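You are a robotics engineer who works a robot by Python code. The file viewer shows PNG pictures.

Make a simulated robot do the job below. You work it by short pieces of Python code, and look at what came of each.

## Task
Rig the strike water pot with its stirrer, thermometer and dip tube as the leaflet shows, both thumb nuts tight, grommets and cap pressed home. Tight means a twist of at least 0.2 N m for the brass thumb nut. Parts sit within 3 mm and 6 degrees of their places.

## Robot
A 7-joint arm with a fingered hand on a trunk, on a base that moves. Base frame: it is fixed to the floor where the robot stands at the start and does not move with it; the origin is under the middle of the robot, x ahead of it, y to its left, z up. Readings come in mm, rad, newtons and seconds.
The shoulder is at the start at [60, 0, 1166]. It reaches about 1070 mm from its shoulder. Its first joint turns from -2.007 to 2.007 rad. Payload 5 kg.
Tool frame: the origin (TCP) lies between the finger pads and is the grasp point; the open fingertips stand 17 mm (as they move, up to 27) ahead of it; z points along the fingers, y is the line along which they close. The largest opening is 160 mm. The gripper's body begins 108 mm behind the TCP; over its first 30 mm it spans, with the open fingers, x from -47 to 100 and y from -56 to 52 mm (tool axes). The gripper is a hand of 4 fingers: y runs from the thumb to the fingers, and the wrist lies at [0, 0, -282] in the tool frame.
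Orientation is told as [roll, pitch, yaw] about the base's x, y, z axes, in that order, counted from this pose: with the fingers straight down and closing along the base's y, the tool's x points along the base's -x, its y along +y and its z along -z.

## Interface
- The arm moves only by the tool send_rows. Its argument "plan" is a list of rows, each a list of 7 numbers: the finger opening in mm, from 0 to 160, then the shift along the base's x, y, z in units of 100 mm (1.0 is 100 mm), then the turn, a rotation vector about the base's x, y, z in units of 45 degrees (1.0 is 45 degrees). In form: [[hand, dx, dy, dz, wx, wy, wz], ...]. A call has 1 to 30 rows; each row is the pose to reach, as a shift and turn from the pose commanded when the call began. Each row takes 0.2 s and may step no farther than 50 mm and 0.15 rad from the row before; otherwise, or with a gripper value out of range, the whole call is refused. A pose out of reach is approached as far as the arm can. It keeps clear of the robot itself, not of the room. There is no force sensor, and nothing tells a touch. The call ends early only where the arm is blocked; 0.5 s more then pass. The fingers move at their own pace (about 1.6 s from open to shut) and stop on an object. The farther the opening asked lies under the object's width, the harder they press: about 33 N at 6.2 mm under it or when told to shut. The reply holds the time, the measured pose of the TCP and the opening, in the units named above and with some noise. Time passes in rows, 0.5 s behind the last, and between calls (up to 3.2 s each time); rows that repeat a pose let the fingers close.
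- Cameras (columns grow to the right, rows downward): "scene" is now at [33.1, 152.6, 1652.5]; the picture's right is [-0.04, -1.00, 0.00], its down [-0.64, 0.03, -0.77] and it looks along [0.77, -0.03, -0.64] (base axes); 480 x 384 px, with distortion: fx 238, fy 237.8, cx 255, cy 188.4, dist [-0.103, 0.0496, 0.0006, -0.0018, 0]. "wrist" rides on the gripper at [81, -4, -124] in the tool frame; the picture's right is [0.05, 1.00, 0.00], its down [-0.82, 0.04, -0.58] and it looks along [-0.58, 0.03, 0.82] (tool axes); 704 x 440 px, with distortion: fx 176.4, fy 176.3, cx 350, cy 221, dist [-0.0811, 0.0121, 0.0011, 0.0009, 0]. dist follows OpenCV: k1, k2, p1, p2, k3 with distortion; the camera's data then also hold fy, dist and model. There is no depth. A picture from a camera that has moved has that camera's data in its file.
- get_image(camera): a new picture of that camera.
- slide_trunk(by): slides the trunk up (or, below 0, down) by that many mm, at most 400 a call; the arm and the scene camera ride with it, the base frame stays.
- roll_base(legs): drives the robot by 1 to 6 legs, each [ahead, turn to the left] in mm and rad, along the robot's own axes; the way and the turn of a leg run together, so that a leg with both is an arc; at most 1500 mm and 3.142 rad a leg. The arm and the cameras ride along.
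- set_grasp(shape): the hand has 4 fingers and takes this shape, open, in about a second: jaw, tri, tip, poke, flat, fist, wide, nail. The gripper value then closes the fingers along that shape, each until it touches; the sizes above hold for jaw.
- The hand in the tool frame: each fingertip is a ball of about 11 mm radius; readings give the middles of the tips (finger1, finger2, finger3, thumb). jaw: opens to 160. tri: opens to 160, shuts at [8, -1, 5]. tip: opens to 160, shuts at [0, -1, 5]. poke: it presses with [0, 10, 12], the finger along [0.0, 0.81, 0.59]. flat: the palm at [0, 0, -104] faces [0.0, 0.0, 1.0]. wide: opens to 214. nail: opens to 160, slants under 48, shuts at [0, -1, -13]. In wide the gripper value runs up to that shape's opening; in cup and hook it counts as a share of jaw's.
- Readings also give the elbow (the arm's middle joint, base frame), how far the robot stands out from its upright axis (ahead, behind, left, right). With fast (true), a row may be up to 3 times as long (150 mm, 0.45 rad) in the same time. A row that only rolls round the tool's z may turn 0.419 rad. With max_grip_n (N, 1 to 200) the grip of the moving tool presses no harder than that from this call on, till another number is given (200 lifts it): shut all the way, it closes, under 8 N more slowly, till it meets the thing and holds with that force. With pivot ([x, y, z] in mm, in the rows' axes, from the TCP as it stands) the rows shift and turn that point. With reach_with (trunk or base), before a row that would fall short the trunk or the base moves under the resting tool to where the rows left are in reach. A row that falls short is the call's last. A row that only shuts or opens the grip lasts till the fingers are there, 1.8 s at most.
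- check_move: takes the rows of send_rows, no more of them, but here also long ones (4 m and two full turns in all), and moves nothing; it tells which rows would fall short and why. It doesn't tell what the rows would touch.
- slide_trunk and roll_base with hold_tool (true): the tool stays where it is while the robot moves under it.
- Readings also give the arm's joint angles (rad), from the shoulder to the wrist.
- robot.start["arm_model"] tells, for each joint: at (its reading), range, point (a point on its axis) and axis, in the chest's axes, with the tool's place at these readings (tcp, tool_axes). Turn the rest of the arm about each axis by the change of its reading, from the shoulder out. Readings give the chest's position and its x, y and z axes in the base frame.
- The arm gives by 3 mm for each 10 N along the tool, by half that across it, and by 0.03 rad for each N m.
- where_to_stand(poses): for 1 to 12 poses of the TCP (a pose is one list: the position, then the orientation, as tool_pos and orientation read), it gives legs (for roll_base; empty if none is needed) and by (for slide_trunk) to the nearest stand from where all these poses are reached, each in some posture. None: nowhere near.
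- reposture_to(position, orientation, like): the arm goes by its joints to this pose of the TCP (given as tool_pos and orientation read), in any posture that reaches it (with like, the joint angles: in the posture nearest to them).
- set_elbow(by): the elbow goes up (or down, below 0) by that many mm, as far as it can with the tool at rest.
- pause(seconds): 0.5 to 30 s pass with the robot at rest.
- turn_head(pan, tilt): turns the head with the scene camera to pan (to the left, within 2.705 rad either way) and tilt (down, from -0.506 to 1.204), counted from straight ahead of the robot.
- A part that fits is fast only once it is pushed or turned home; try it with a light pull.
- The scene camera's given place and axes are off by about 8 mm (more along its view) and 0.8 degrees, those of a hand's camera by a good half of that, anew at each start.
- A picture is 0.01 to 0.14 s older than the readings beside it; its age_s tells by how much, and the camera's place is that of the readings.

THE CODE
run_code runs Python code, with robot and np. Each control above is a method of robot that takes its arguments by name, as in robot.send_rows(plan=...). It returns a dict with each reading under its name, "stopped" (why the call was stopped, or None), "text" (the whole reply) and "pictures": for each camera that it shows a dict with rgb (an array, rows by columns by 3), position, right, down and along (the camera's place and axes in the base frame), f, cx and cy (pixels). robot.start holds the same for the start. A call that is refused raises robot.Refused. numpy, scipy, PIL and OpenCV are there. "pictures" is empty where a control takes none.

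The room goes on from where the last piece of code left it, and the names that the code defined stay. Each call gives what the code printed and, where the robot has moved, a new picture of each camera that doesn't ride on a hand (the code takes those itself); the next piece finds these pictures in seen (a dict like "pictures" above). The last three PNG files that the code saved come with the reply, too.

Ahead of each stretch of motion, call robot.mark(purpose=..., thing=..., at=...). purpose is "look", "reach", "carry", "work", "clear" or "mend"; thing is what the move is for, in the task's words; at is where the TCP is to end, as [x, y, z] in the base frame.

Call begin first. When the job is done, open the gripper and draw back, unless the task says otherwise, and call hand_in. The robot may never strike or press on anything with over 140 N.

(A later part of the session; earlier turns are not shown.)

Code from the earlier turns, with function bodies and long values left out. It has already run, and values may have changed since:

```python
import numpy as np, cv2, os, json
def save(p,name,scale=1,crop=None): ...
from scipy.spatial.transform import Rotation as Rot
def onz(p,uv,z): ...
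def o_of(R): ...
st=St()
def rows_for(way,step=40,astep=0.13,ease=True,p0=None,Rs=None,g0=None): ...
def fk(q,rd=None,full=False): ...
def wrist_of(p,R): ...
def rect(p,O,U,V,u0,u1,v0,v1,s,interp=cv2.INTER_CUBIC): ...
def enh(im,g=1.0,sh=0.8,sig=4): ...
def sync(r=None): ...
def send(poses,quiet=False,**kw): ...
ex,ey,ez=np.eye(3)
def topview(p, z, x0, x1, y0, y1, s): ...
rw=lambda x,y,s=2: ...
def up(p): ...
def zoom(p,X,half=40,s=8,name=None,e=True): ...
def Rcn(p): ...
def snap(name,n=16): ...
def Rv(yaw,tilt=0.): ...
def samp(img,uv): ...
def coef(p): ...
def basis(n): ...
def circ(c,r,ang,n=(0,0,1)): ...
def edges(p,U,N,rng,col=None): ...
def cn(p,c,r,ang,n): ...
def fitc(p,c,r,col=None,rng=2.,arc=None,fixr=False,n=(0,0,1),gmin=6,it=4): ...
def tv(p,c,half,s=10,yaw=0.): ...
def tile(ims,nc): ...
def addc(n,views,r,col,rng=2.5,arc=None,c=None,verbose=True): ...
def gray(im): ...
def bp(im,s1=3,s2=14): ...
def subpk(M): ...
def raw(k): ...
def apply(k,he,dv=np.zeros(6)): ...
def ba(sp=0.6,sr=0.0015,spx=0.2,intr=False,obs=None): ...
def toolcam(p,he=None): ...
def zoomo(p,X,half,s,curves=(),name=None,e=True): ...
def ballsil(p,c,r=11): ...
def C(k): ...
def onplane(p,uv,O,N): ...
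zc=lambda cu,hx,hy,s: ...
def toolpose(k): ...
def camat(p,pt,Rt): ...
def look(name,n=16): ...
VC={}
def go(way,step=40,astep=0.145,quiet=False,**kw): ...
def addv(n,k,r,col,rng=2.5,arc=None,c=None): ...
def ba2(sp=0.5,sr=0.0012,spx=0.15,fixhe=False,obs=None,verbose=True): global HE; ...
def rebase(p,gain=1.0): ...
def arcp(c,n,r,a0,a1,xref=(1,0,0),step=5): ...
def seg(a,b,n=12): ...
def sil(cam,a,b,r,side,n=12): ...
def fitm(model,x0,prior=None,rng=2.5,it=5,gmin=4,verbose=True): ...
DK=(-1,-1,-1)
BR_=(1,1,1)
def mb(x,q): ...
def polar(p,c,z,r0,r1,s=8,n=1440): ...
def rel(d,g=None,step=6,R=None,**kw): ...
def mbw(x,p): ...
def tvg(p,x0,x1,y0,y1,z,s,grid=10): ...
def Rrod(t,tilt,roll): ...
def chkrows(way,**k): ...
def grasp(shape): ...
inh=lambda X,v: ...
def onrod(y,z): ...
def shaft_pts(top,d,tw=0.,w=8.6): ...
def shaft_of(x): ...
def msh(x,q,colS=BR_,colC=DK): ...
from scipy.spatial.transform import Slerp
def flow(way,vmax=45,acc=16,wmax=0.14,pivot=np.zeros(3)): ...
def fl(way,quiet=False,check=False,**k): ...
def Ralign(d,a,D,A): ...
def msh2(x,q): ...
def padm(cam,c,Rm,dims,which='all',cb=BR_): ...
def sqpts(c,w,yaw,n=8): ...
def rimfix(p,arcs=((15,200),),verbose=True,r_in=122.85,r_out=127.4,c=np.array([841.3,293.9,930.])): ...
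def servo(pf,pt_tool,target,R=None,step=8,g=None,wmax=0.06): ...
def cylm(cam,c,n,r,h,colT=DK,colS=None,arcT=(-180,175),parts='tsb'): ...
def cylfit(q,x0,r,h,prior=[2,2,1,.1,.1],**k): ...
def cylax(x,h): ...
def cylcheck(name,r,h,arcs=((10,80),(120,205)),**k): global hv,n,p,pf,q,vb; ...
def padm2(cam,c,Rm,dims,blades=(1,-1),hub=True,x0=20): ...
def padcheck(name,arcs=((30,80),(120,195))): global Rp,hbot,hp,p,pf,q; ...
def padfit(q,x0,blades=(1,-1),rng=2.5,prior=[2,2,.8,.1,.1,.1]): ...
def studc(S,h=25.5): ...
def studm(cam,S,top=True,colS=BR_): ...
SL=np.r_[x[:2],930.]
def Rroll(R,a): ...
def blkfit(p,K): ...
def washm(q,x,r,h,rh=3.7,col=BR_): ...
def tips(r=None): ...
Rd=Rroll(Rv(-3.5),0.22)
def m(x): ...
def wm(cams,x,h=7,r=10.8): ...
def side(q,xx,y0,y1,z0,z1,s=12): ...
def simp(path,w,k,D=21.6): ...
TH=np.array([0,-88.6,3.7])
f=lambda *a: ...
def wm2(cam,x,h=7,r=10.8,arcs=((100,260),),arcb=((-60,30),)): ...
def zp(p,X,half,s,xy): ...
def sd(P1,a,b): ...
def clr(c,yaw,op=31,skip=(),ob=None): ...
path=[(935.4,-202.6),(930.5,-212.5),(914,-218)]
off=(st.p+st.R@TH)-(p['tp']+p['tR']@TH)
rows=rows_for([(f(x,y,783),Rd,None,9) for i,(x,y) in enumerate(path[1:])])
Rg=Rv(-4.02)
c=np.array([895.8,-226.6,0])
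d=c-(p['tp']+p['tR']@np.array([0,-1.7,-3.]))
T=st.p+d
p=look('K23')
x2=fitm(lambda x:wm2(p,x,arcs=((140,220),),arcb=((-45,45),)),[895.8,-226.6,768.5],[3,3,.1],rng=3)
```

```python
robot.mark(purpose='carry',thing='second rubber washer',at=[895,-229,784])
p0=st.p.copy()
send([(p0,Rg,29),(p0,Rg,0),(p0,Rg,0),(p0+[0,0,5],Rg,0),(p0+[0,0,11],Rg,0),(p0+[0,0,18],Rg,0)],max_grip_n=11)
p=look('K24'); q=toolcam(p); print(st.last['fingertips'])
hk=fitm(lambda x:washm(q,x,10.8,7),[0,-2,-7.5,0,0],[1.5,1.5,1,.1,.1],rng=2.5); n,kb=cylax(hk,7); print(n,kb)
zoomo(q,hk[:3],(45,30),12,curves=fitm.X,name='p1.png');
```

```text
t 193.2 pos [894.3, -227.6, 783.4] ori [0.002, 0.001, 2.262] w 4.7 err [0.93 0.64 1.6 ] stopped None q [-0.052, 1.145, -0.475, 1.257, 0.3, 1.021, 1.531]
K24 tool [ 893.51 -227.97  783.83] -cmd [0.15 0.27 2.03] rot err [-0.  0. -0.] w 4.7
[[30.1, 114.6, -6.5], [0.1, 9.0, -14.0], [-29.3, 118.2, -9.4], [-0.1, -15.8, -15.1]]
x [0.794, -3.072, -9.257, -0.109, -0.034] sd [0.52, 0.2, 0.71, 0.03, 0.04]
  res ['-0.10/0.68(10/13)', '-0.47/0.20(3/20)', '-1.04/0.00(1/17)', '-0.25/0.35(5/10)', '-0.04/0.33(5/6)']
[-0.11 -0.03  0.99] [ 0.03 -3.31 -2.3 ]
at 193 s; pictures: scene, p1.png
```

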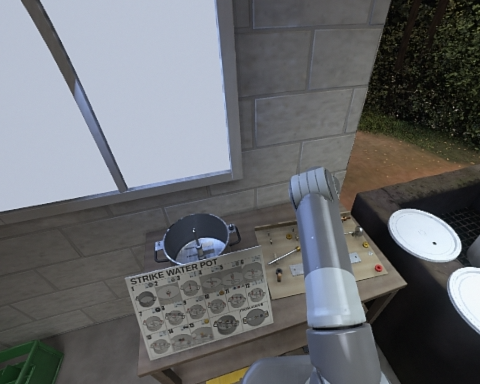

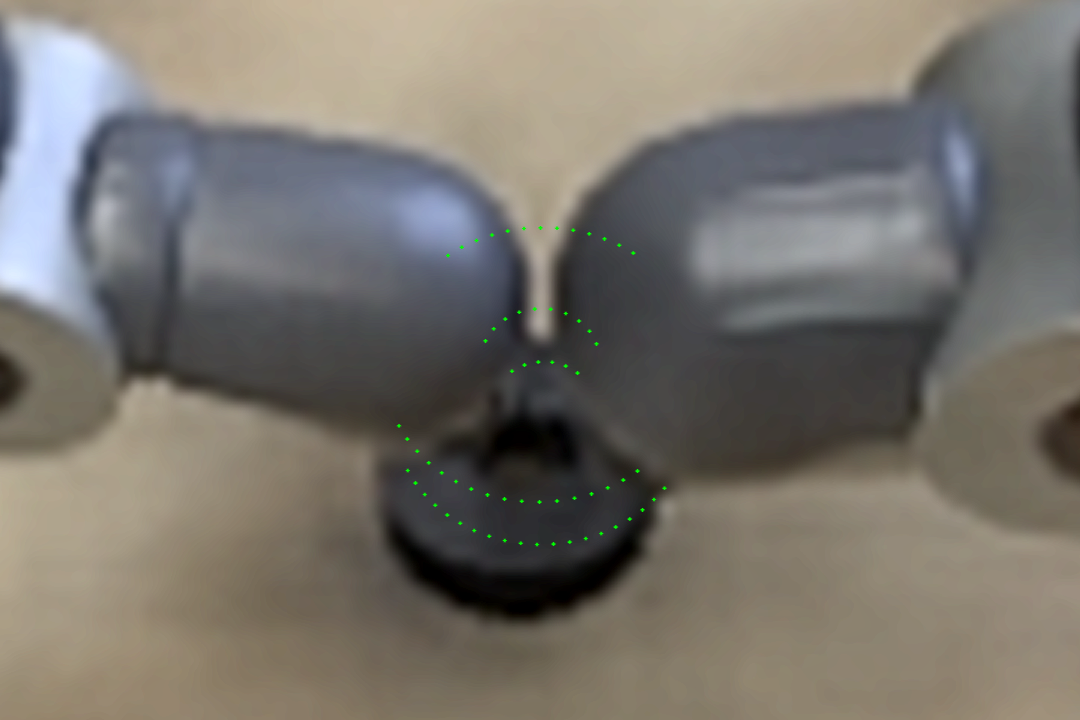

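```python
x2=fitm(lambda x:wm2(p,x,arcs=(),arcb=((-75,75),)),[895.8,-226.9,768.5],[3,3,.1],rng=3); print(inh(x2,p))
robot.mark(purpose='mend',thing='second rubber washer',at=[895,-229,767])
d=np.r_[x2[:2],0]-(p['tp']+p['tR']@np.array([0,-1.7,-3.])); d[2]=0; print(d)
T=st.p+d; T[2]=763.5
send([(st.p.copy(),Rg,28),(T+[0,0,16],Rg,28),(T+[0,0,12],Rg,28),(T+[0,0,6],Rg,28),(T,Rg,28)])
p=look('K25'); q=toolcam(p); print(st.last['fingertips'])
x2=fitm(lambda x:wm2(p,x,arcs=((140,220),),arcb=((-45,45),)),x2,[3,3,.1],rng=3); print(inh(x2,p))
zoomo(p,x2,(70,40),8,curves=fitm.X,name='p1.png');
```

```text
x [892.759, -225.05, 768.504] sd [0.09, 0.09, 0.1]
  res ['-0.00/0.10(19/19)']
[-2.72 -1.31 15.32]
[-2.07  1.84  0.  ]
t 195.3 pos [891.9, -225.1, 766.7] ori [0.004, 0.001, 2.262] w 27.6 err [0.6  1.31 3.2 ] stopped None q [-0.052, 1.171, -0.468, 1.255, 0.318, 0.993, 1.536]
K25 tool [ 891.61 -225.71  766.31] -cmd [0.31 0.69 2.81] rot err [-0.  0. -0.] w 27.6
[[29.7, 124.3, -14.0], [0.5, 24.7, -11.8], [-30.0, 124.7, -15.0], [0.4, -27.0, -13.6]]
x [893.047, -225.367, 768.578] sd [0.13, 0.13, 0.1]
  res ['-0.27/0.09(12/12)', '-0.35/0.14(11/11)']
[ 0.65 -1.32 -2.27]
at 195 s; pictures: scene, p1.png
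```

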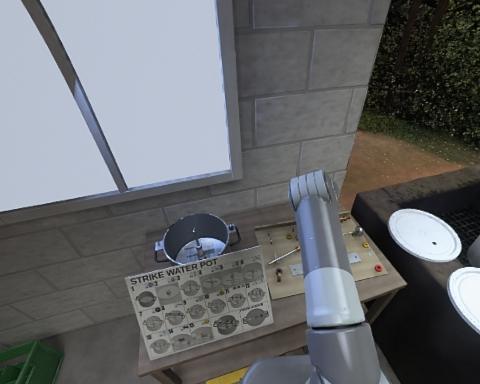

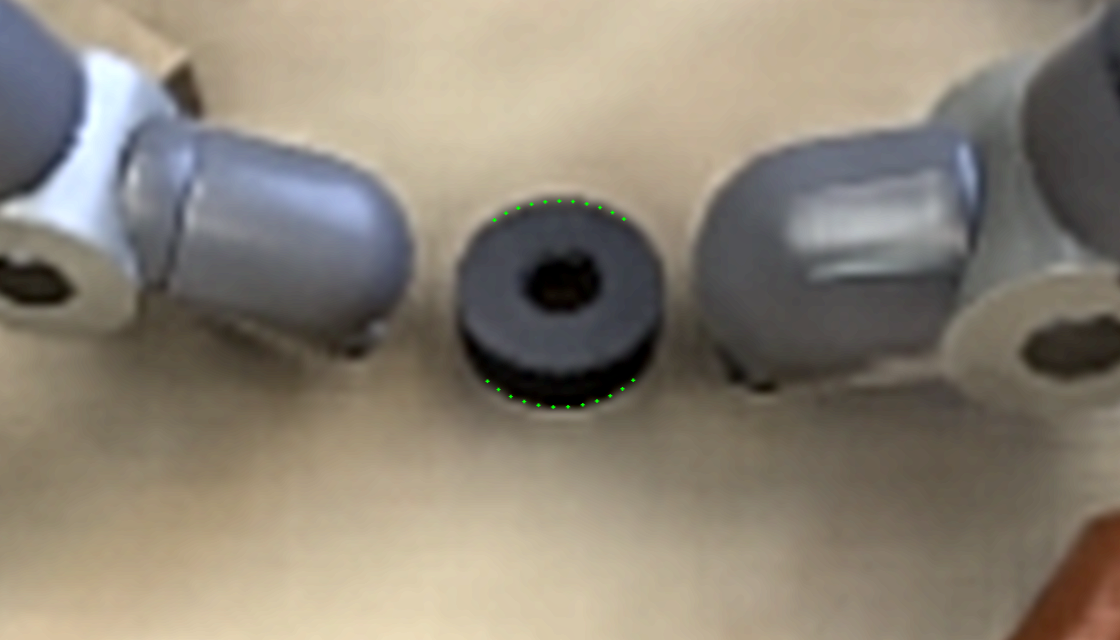

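```python
robot.mark(purpose='carry',thing='second rubber washer',at=[892,-226,783])
p0=st.p+[0,0,-1.2]
send([(p0,Rg,0)]*5+[(p0+[0,0,6],Rg,0),(p0+[0,0,13],Rg,0),(p0+[0,0,20],Rg,0)],max_grip_n=11)
p=look('K26'); q=toolcam(p); print(st.last['fingertips'])
hk=fitm(lambda x:washm(q,x,11,7),[0,-2,-8.5,0,0],[1.5,1.5,1,.1,.1],rng=2.5); n,kb=cylax(hk,7); print(n,kb)
zoomo(q,hk[:3],(45,30),12,curves=fitm.X,name='p1.png');
```

```text
t 197.4 pos [892.1, -225.9, 783.7] ori [0.002, 0.001, 2.262] w 9.1 err [0.8  0.51 1.4 ] stopped None q [-0.058, 1.14, -0.476, 1.269, 0.304, 1.016, 1.531]
K26 tool [ 891.57 -226.19  783.87] -cmd [0.27 0.22 1.57] rot err [-0.  0. -0.] w 9.1
[[29.8, 109.0, -3.3], [0.0, 10.8, -13.2], [-29.8, 109.2, -2.3], [-0.2, -18.3, -14.4]]
x [-0.212, -0.898, -9.204, 0.318, -0.068] sd [0.49, 0.15, 0.73, 0.01, 0.02]
  res ['0.08/0.43(8/13)', '-0.33/0.59(13/20)', '0.12/0.56(9/17)', '-0.47/0.36(2/10)', '-0.60/0.00(1/6)']
[ 0.3  -0.06  0.95] [ 1.9  -1.35 -2.55]
at 198 s; pictures: scene, p1.png
```

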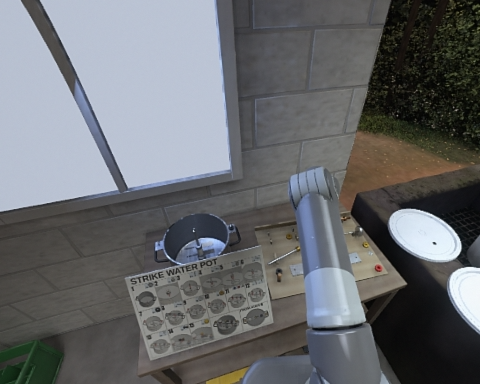

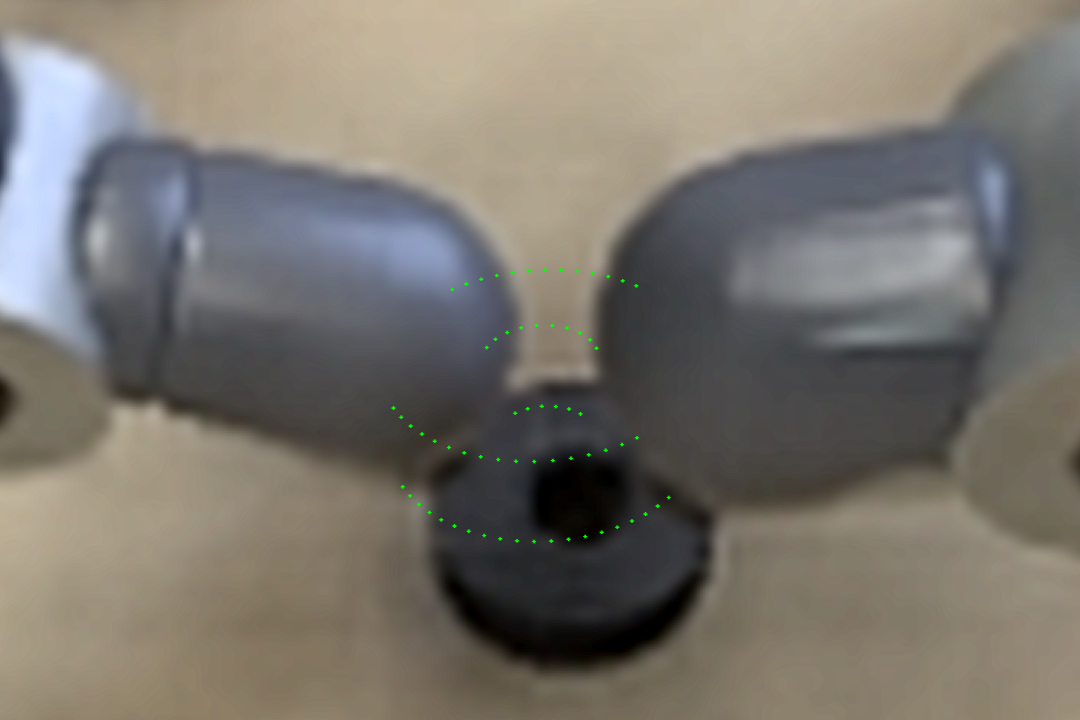

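```python
x3=fitm(lambda x:wm2(p,x,r=11,arcs=(),arcb=((-75,75),)),[x2[0],x2[1],768.5],[3,3,.1],rng=3); print(inh(x3,p))
ims=[]
for k in ['K2','K3','K4','K5','K8','K9','K23','K25']:
    ims.append(zoomo(toolcam(VC[k]),np.array([0,-1.5,-4.]),(36,22),6)); print(k,VC[k]['tp'],o_of(VC[k]['tR']))
save(tile(ims,3),'p1.png')
p2=look('K27',4); print(robot.get_image(camera='wrist').keys()); zoomo(toolcam(p2),np.array([0,-1.5,-4.]),(45,30),12,name='p2.png');
```

```text
x [894.182, -224.192, 768.498] sd [0.09, 0.09, 0.1]
  res ['0.02/0.13(19/19)']
[ 0.13 -3.31 15.37]
K2 [665.83 -23.34 768.65] [ 0.02 -0.    3.06]
K3 [666.24 -24.02 768.45] [0.03 0.01 3.06]
K4 [663.63 -24.67 792.03] [0.02 0.   3.06]
K5 [820.54 432.29 969.48] [ 0.01  0.04 -1.4 ]
K8 [826.8   17.36 766.39] [-0.   -0.   -1.92]
K9 [826.05  20.04 781.94] [-0.   -0.   -1.92]
K23 [ 894.42 -228.75  766.8 ] [0.   0.   2.26]
K25 [ 891.61 -225.71  766.31] [ 0.   -0.    2.26]
K27 tool [ 891.57 -226.19  783.87] -cmd [0.27 0.22 1.57] rot err [-0.  0. -0.] w 9.1
dict_keys(['stopped', 'text', 'taken', 'pictures'])
at 198 s; pictures: p1.png, p2.png
```

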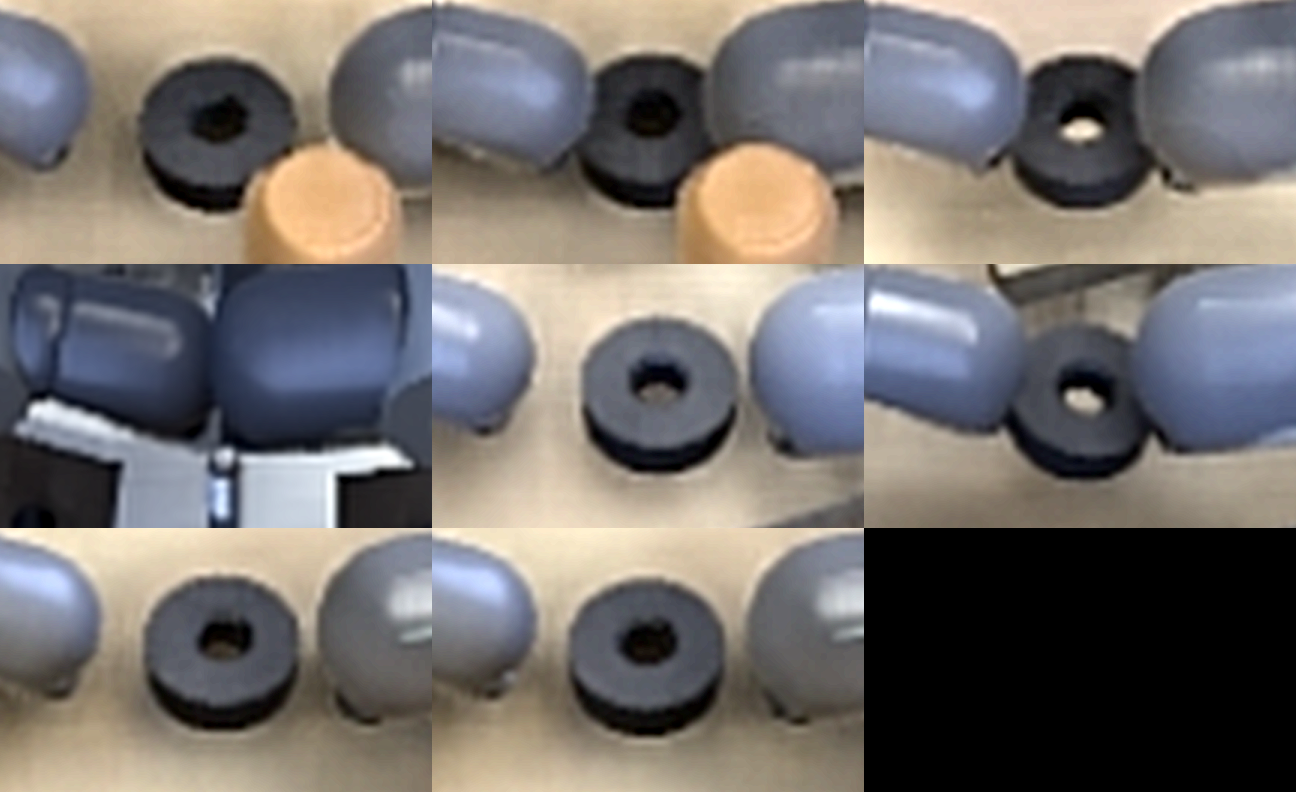

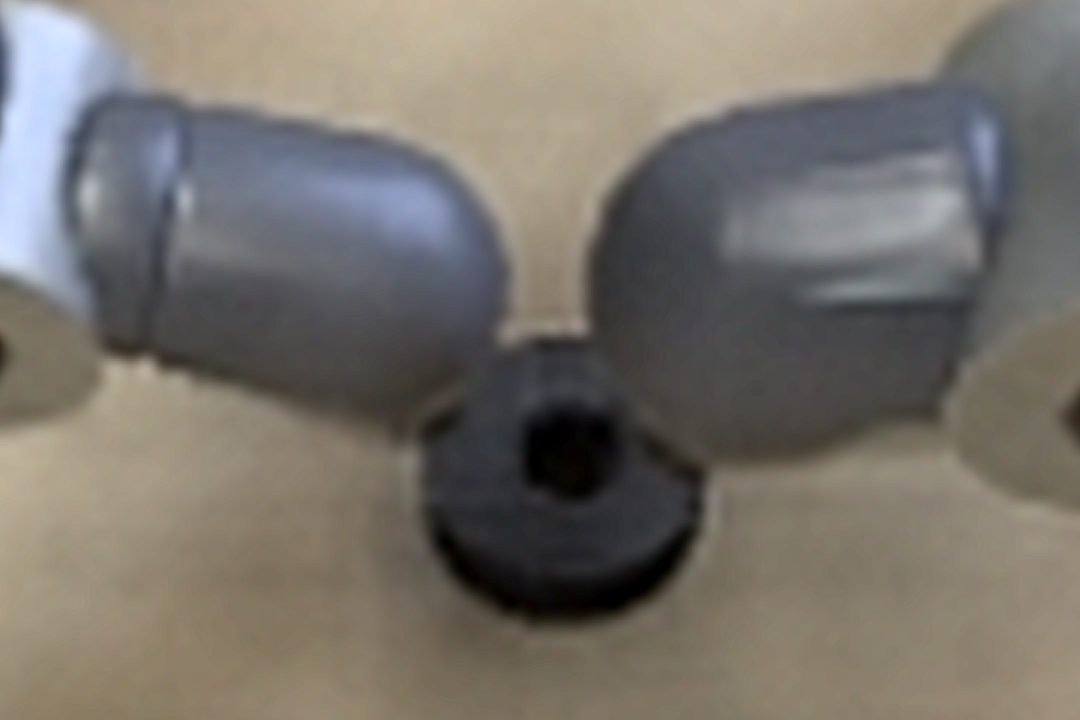

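```python
robot.mark(purpose='mend',thing='second rubber washer',at=[893,-226,769.5])
d=np.r_[x3[:2],0]-(p['tp']+p['tR']@np.array([0,-1.7,-3.])); d[2]=0; print(d)
T=st.p+d; T[2]=767.6
send([(st.p.copy(),Rg,26),(T+[0,0,12],Rg,26),(T+[0,0,6],Rg,26),(T,Rg,26)])
p=look('K28'); q=toolcam(p); print(st.last['fingertips'])
x2=fitm(lambda x:wm2(p,x,r=11,arcs=((140,220),),arcb=((-45,45),)),x3,[3,3,.1],rng=3); print(inh(x2,p))
ims=[zoomo(toolcam(VC[k]),np.array([0,-1.5,-4.]),(36,22),10) for k in('K28','K9','K8')]
save(tile(ims,2),'p1.png')
```

```text
[1.3  0.91 0.  ]
t 199.4 pos [893.1, -224.3, 771.0] ori [0.002, 0.001, 2.262] w 26.0 err [0.5 1.2 3.4] stopped None q [-0.054, 1.166, -0.469, 1.255, 0.316, 0.998, 1.536]
K28 tool [ 892.62 -224.89  770.16] -cmd [0.03 0.61 2.56] rot err [-0.  0. -0.] w 26.0
[[28.9, 123.8, -15.4], [-0.4, 23.3, -11.6], [-29.9, 122.2, -10.8], [0.3, -25.9, -14.0]]
x [894.089, -223.437, 768.534] sd [0.12, 0.11, 0.1]
  res ['-0.09/0.11(12/12)', '-0.15/0.12(11/11)']
[-0.18 -2.06  1.63]
at 199 s; pictures: scene, p1.png
```

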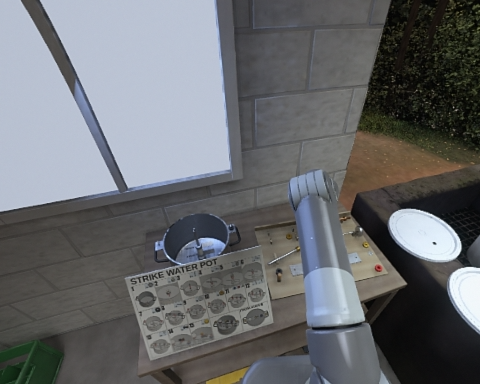

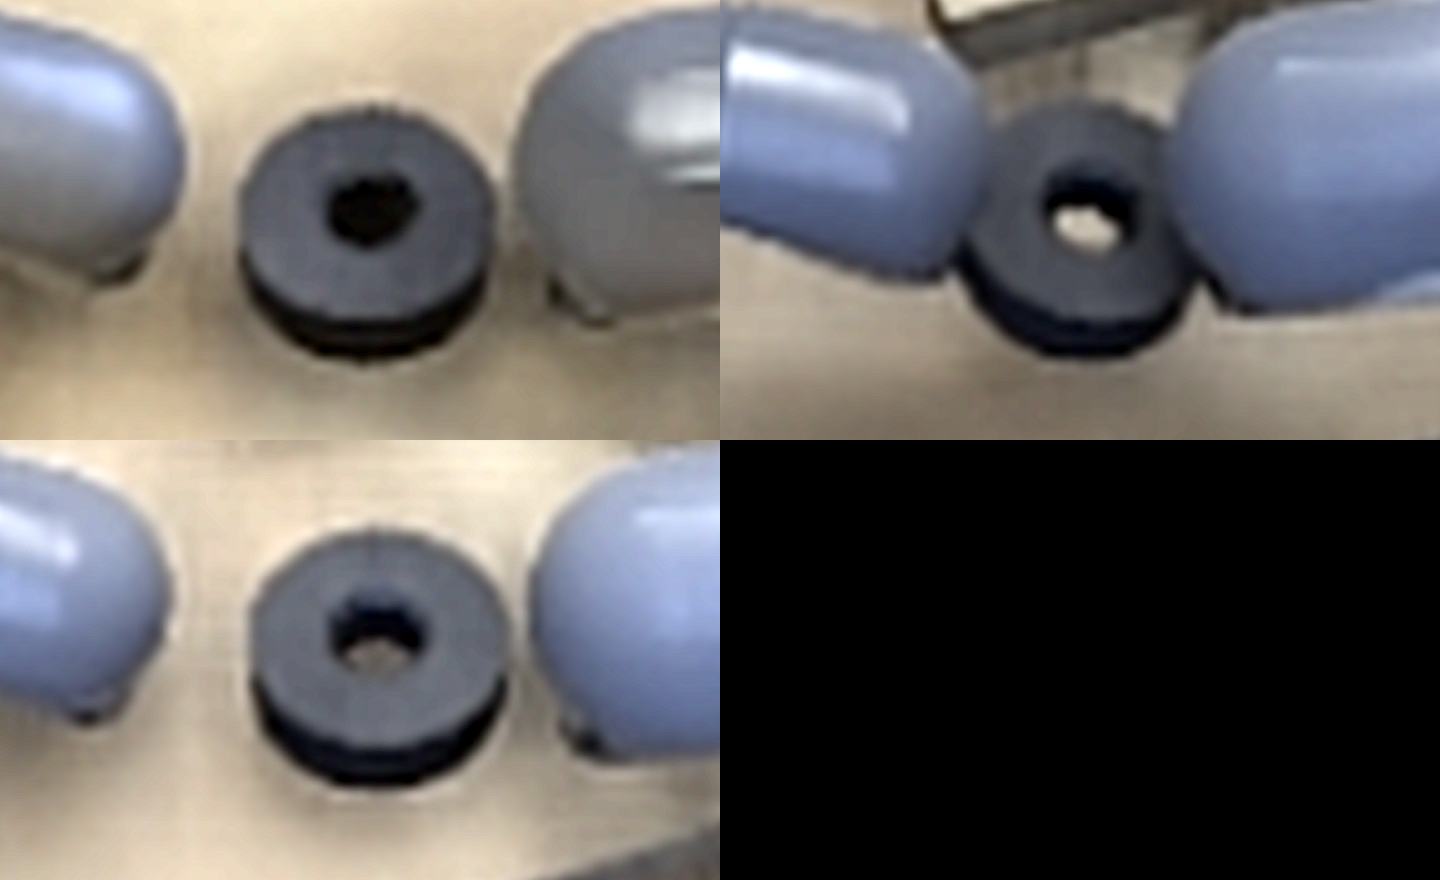

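```python
p0=st.p+[0,0,-0.6]
send([(p0,Rg,0)]*2,max_grip_n=9)
p=look('K29',8); q=toolcam(p); print(st.last['fingertips'])
ims=[zoomo(toolcam(VC[k]),np.array([0,-1.5,-4.]),(36,22),10) for k in('K29','K9')]
save(tile(ims,2),'p1.png')
```

```text
t 200.9 pos [893.2, -224.8, 771.2] ori [0.005, 0.003, 2.261] w 14.0 err [0.6 0.7 4.2] stopped None q [-0.056, 1.168, -0.473, 1.251, 0.312, 1.002, 1.539]
K29 tool [ 893.04 -225.96  770.25] -cmd [ 0.44 -0.47  3.25] rot err [-0.  0. -0.] w 14.0
[[29.3, 114.0, -6.1], [0.0, 15.2, -12.9], [-29.8, 116.9, -8.3], [0.0, -21.6, -14.6]]
at 201 s; pictures: scene, p1.png
```

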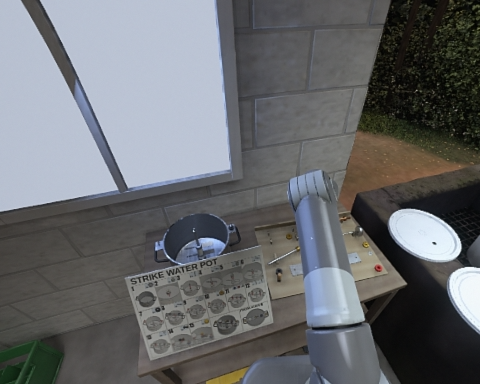

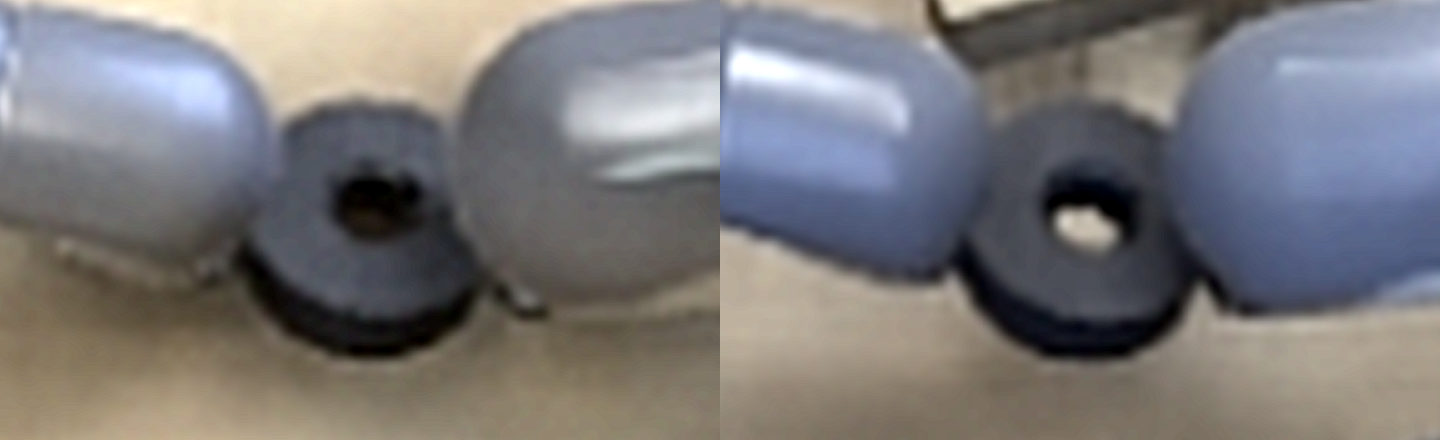

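```python
robot.mark(purpose='carry',thing='second rubber washer',at=[893,-226,790])
p0=st.p.copy()
send([(p0+[0,0,7],Rg,0),(p0+[0,0,15],Rg,0),(p0+[0,0,22],Rg,0)])
p=look('K30',12); q=toolcam(p); print(st.last['fingertips'])
hk=fitm(lambda x:washm(q,x,11,7),[0,-2.5,-6,0,0.1],[1.5,1.5,1,.1,.1],rng=2.5); n,kb=cylax(hk,7); print(n,kb)
ims=[zoomo(toolcam(VC[k]),np.array([0,-1.5,-4.]),(36,22),10) for k in('K30','K9')]
save(tile(ims,2),'p1.png')
```

```text
t 202.0 pos [892.8, -224.4, 791.4] ori [0.002, 0.0, 2.262] w 11.7 err [0.2 1.1 2.4] stopped None q [-0.063, 1.129, -0.48, 1.272, 0.298, 1.025, 1.531]
K30 tool [ 892.47 -224.42  791.25] -cmd [-0.13  1.08  2.25] rot err [-0.  0. -0.] w 11.7
[[29.9, 98.3, 3.0], [0.1, 14.9, -11.7], [-29.5, 99.0, 3.4], [0.0, -21.6, -14.6]]
x [0.415, -2.764, -6.406, -0.005, 0.123] sd [0.29, 0.07, 0.47, 0.01, 0.01]
  res ['0.02/0.10(13/13)', '-0.09/0.16(20/20)', '0.04/0.13(17/17)', '0.78/0.57(10/10)', '-0.19/0.08(6/6)']
[-0.01  0.12  0.99] [ 0.38 -1.91  0.54]
at 202 s; pictures: scene, p1.png
```

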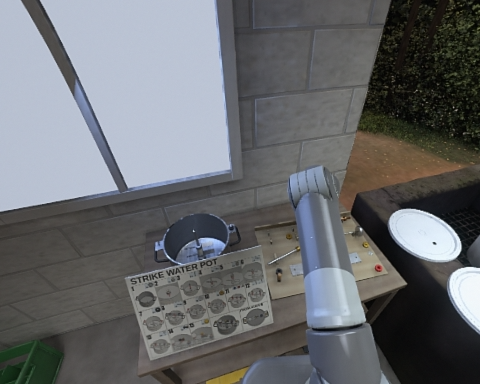

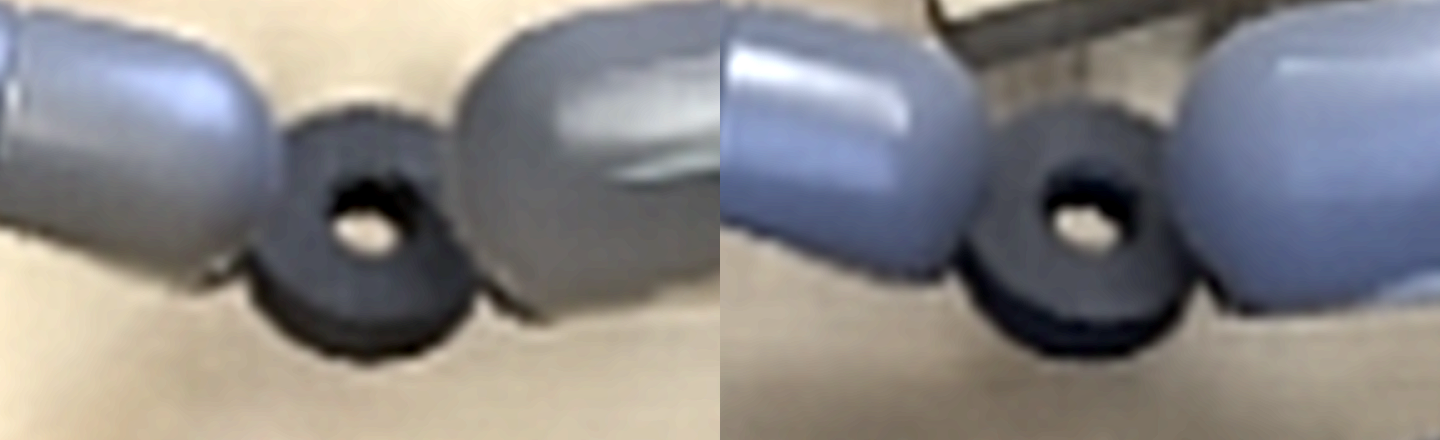

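```python
Rt=Ralign(n,[0,1,0],-ez,Rv(-1.405)[:,1]); print(o_of(Rt))
def slp(R0,R1,t): return Slerp([0,1],Rot.from_matrix([R0,R1]))(t).as_matrix()
robot.mark(purpose='carry',thing='second rubber washer onto left stud',at=[819,431,945])
R0_=st.R.copy()
fl([([892,-195,850],slp(R0_,Rt,.1),0),([885,-30,985],slp(R0_,Rt,.4),0),([862,200,1018],slp(R0_,Rt,.72),0),([826,405,1003],slp(R0_,Rt,.97),0),(SL+[0,0,42],Rt,0)],pivot=kb,check=True,acc=12)
p=look('K31'); q=toolcam(p); print(st.last['fingertips']); save(up(p),'p1.png',2)
zoomo(p,SL+[0,0,30],(40,32),12,curves=studc(SL,28),name='p2.png');
```

```text
[-0.12  0.01 -1.41]
t 206.8 pos [821.4, 432.0, 972.8] ori [-0.124, 0.009, -1.403] w 11.3 err [0.71 0.54 0.5 ] stopped None q [-0.717, 1.073, 0.07, 0.759, -0.515, 1.7, -0.03]
K31 tool [822.47 431.72 972.24] -cmd [ 1.78  0.25 -0.06] rot err [0. 0. 0.] w 11.3
[[29.2, 95.1, 4.4], [0.1, 14.9, -11.7], [-29.9, 94.9, 4.6], [0.0, -21.6, -14.6]]
at 207 s; pictures: scene, p1.png, p2.png
```

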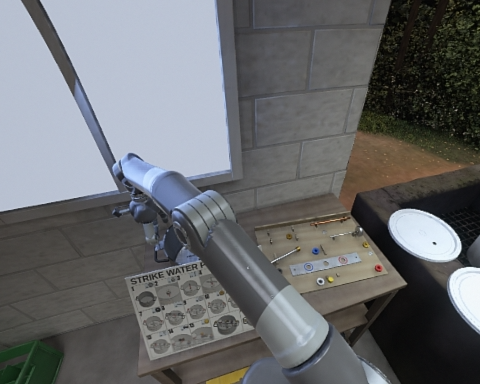

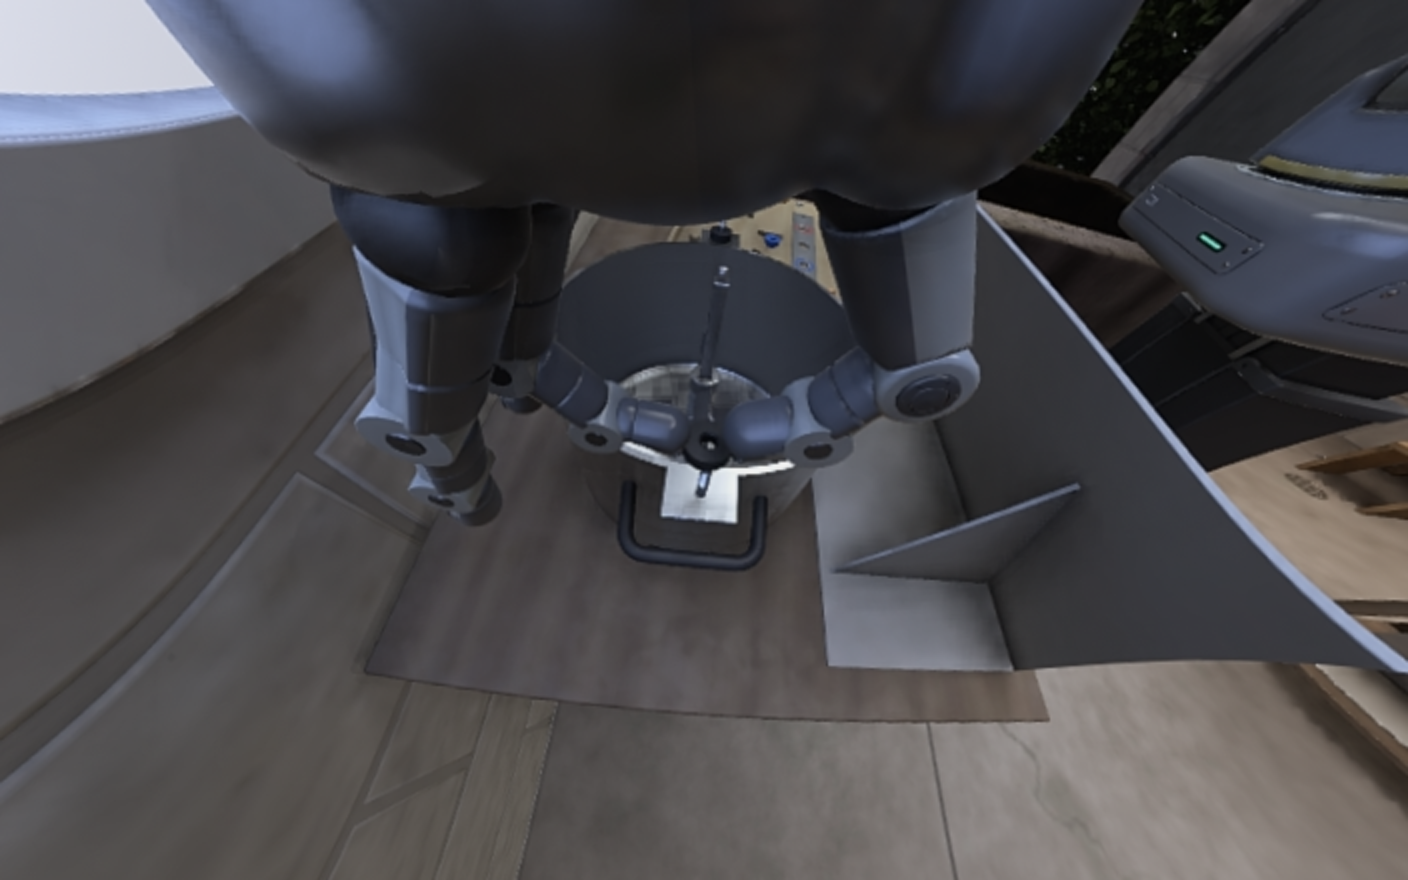

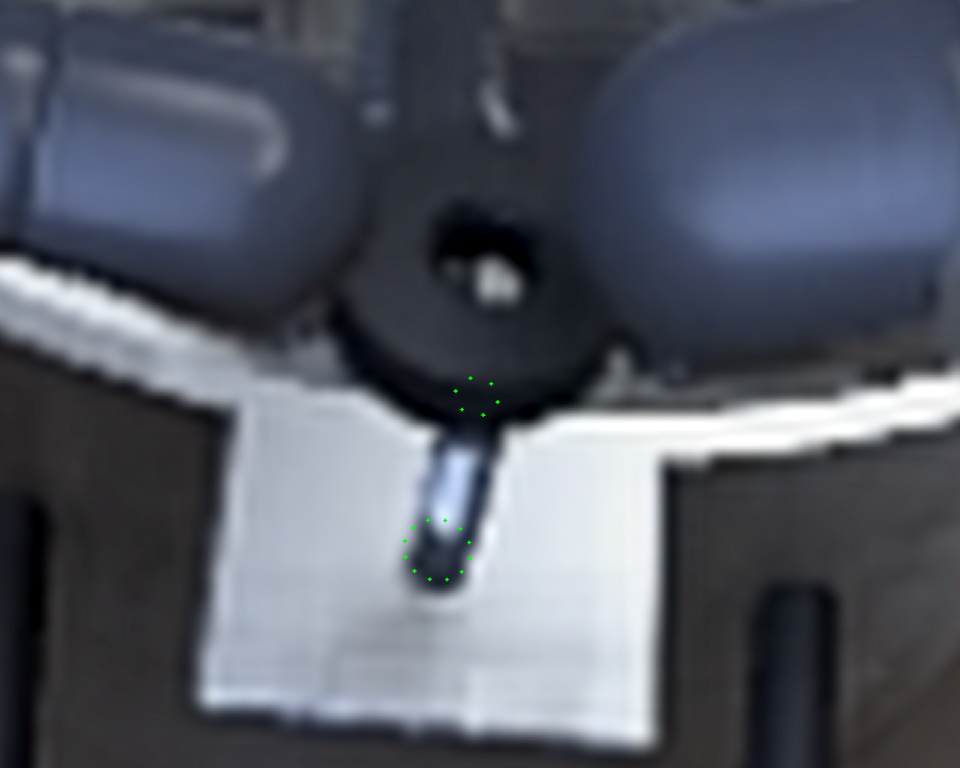

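```python
C0=np.array([841.3,293.9,930.])
pr=rimfix(VC['K12'],((205,255),(300,345)),verbose=False)
def lug(cam,c,a,w,r1,sgn,parts='se'):
    u=sgn*np.array([-np.sin(a),np.cos(a),0]); v=np.array([np.cos(a),np.sin(a),0]); o=[]
    ins=c+u*140
    if 's' in parts: o+=[(cam,seg(c+u*130+v*w*s_,c+u*(r1-3)+v*w*s_,8),DK,ins) for s_ in(1,-1)]
    if 'e' in parts: o+=[(cam,seg(c+u*r1+v*w*s_*.65,c+u*r1+v*w*s_*.92,5),DK,ins) for s_ in(1,-1)]
    return o
xl=fitm(lambda x:lug(pr,C0,x[0],x[1],x[2],-1),[0.164,22.5,157],[.05,2,5],rng=3)
def m(x):
    c=C0+x[:3]; S=c+139.42*np.array([-np.sin(xl[0]),np.cos(xl[0]),0])+[x[3],x[4],0]
    return lug(p,c,xl[0],xl[1],xl[2],1)+[(p,arcp(c,ez,127.4,a0,a1,step=2),DK,c) for a0,a1 in((79,88),(112,120))]+[(p,arcp(c,ez,127.4,a0,a1,step=2),BR_,c) for a0,a1 in((225,240),(292,312))]+[(p,sil(p,S+[0,0,2],S+[0,0,13],2.89,s_,8),BR_,S+[0,0,8]) for s_ in(1,-1)]+[(p,arcp(S,ez,2.89,-60,60,p['position']-S,20),BR_,S+[0,0,6])]
x=fitm(m,[0,0,0,0,0],[2,2,2,.5,.5],rng=2.5)
Sv=C0+x[:3]+139.42*np.array([-np.sin(xl[0]),np.cos(xl[0]),0])+[x[3],x[4],0]; print(Sv)
zoomo(p,SL+[0,-60,0],(100,90),5,curves=fitm.X,name='p1.png')
hk=fitm(lambda x:washm(q,x,11,7)[1:3]+washm(q,x,11,7)[4:],hk,[.5,.5,.3,.02,.02],rng=1.5); n,kb=cylax(hk,7); print(n,kb,p['tp']+p['tR']@kb)
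```

```text
x [0.162, 19.643, 153.654] sd [0.0, 0.07, 0.13]
  res ['0.05/0.17(8/8)', '-0.02/0.13(8/8)', '0.29/0.11(5/5)', '-0.42/0.20(5/5)']
x [-0.77, 2.01, -0.05, 0.287, -0.602] sd [0.07, 0.11, 0.16, 0.1, 0.14]
  res ['-0.08/0.11(8/8)', '-0.18/0.14(8/8)', '-0.20/0.15(5/5)', '-0.05/0.07(5/5)', '0.10/0.11(5/5)', '0.15/0.16(5/5)', '0.07/0.21(8/8)', '0.02/0.15(11/11)', '0.08/0.11(8/8)', '0.10/0.21(8/8)', '0.01/0.06(7/7)']
[818.34 432.9  929.95]
x [0.613, -2.576, -6.474, -0.007, 0.127] sd [0.17, 0.08, 0.28, 0.01, 0.01]
  res ['-0.08/0.33(17/20)', '0.04/0.22(17/17)', '-0.13/0.15(6/6)']
[-0.01  0.13  0.99] [ 0.56 -1.69  0.47] [820.66 431.98 971.99]
at 207 s; pictures: p1.png
```

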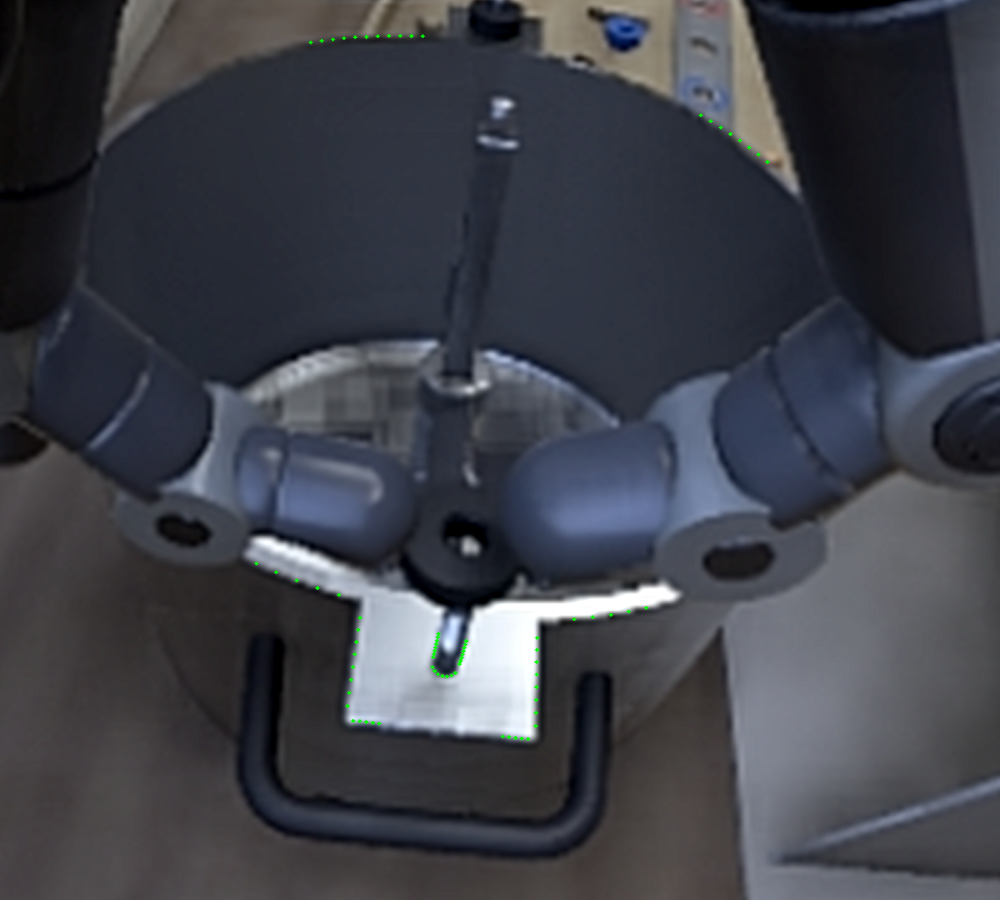

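```python
servo(p,kb,[Sv[0],Sv[1],960],step=6)
def leftfit(p,x0=[-0.77,2,0],stud=False,verbose=True):
    def m(x):
        c=C0+x[:3]
        return lug(p,c,xl[0],xl[1],xl[2],1)+[(p,arcp(c,ez,127.4,a0,a1,step=2),DK,c) for a0,a1 in((79,88),(112,120))]+[(p,arcp(c,ez,127.4,a0,a1,step=2),BR_,c) for a0,a1 in((225,240),(292,312))]
    x=fitm(m,x0,[2,2,2],rng=2.5,verbose=verbose); o=dict(p); o['position']=p['position']-x; o['tp']=p['tp']-x; return o
SL=Sv-x[:3]; print('SL',SL)
p=look('K32'); pf=leftfit(p); print(pf['tp']+pf['tR']@kb)
a=zoomo(pf,SL+[0,0,24],(25,25),16,curves=studc(SL,28))
b=zoomo(pf,SL+[0,0,24],(100,100),4,curves=fitm.X)
save(tile([a,b],2),'p2.png')
```

```text
t 207.9 pos [819.9, 433.4, 960.8] ori [-0.123, 0.011, -1.405] w 11.3 err [1.53 1.02 0.49] stopped None q [-0.717, 1.075, 0.075, 0.782, -0.501, 1.663, -0.01]
SL [819.11 430.89 930.  ]
K32 tool [820.25 433.1  960.78] -cmd [1.88 0.72 0.47] rot err [0. 0. 0.] w 11.3
x [-1.069, 3.104, -0.252] sd [0.07, 0.14, 0.15]
  res ['0.05/0.11(8/8)', '0.05/0.09(8/8)', '-0.20/0.19(5/5)', '0.47/0.17(5/5)', '-0.18/0.07(2/5)', '-0.56/0.19(3/5)', '0.02/0.24(8/8)', '-0.10/0.14(11/11)']
[819.51 430.27 960.78]
at 208 s; pictures: scene, p2.png
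```

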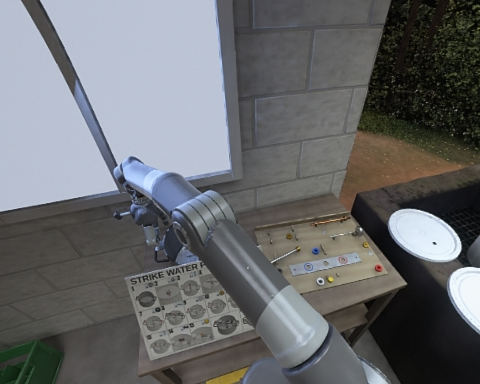

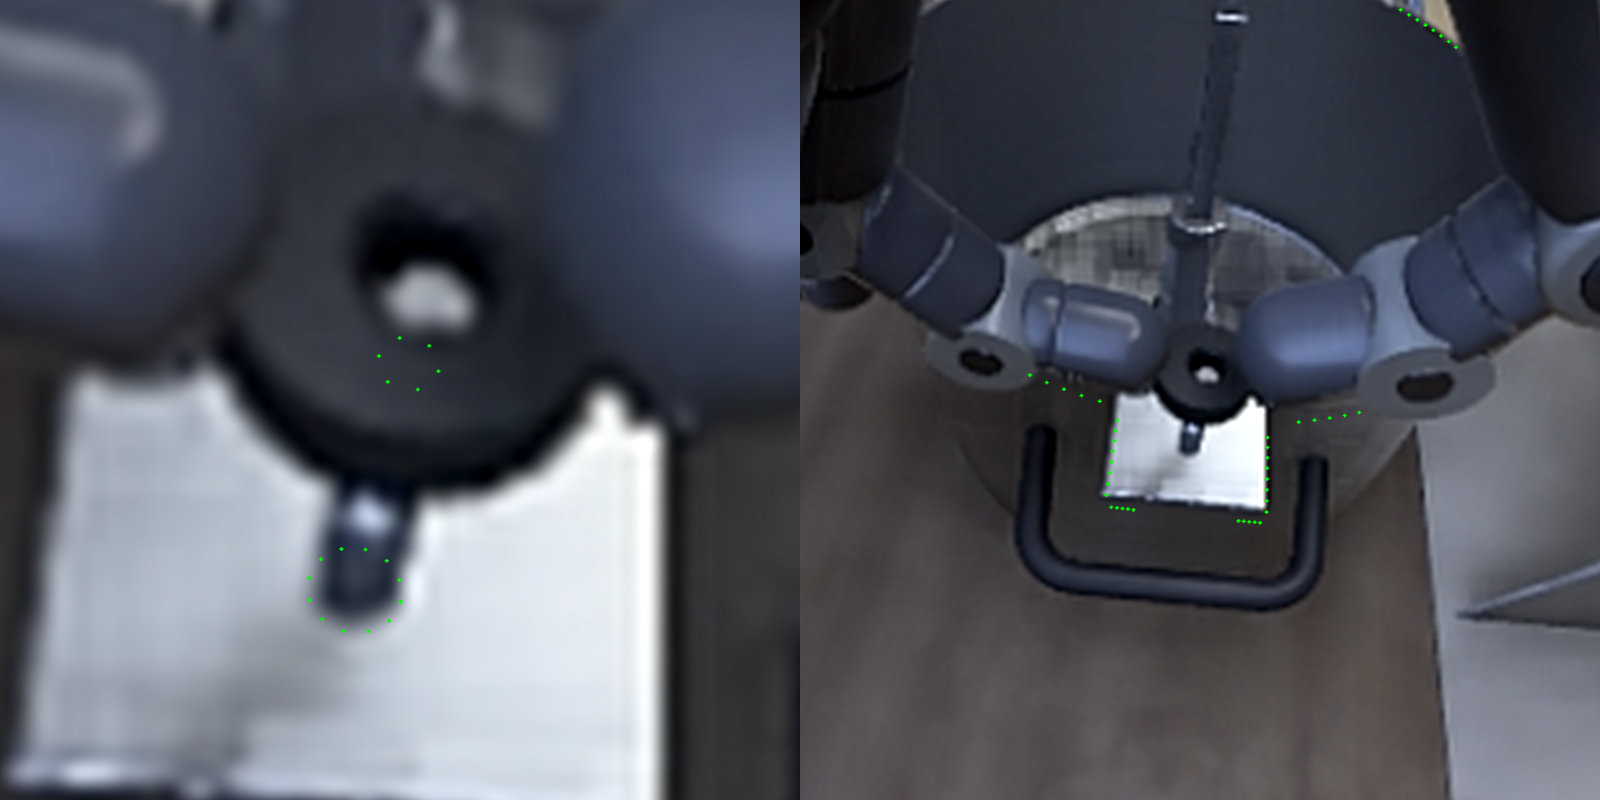

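```python
go([(st.p+[-0.3,0.1,-8],None,None,4),(st.p+[-0.3,0.1,-24],None,None,8)])
p=look('K33'); print(p['tp']+p['tR']@kb)
a=zoomo(p,SL+[0,0,15],(25,25),16)
b=zoomo(p,SL+[0,0,15],(100,100),4)
save(tile([a,b],2),'p2.png')
```

```text
t 209.4 pos [819.6, 432.0, 937.2] ori [-0.124, 0.011, -1.405] w 10.9 err [ 1.53 -0.48  0.89] stopped None q [-0.716, 1.1, 0.079, 0.799, -0.485, 1.611, 0.012]
K33 tool [820.02 432.88 937.43] -cmd [1.95 0.4  1.12] rot err [0. 0. 0.] w 10.9
[818.21 433.15 937.18]
at 209 s; pictures: scene, p2.png
```

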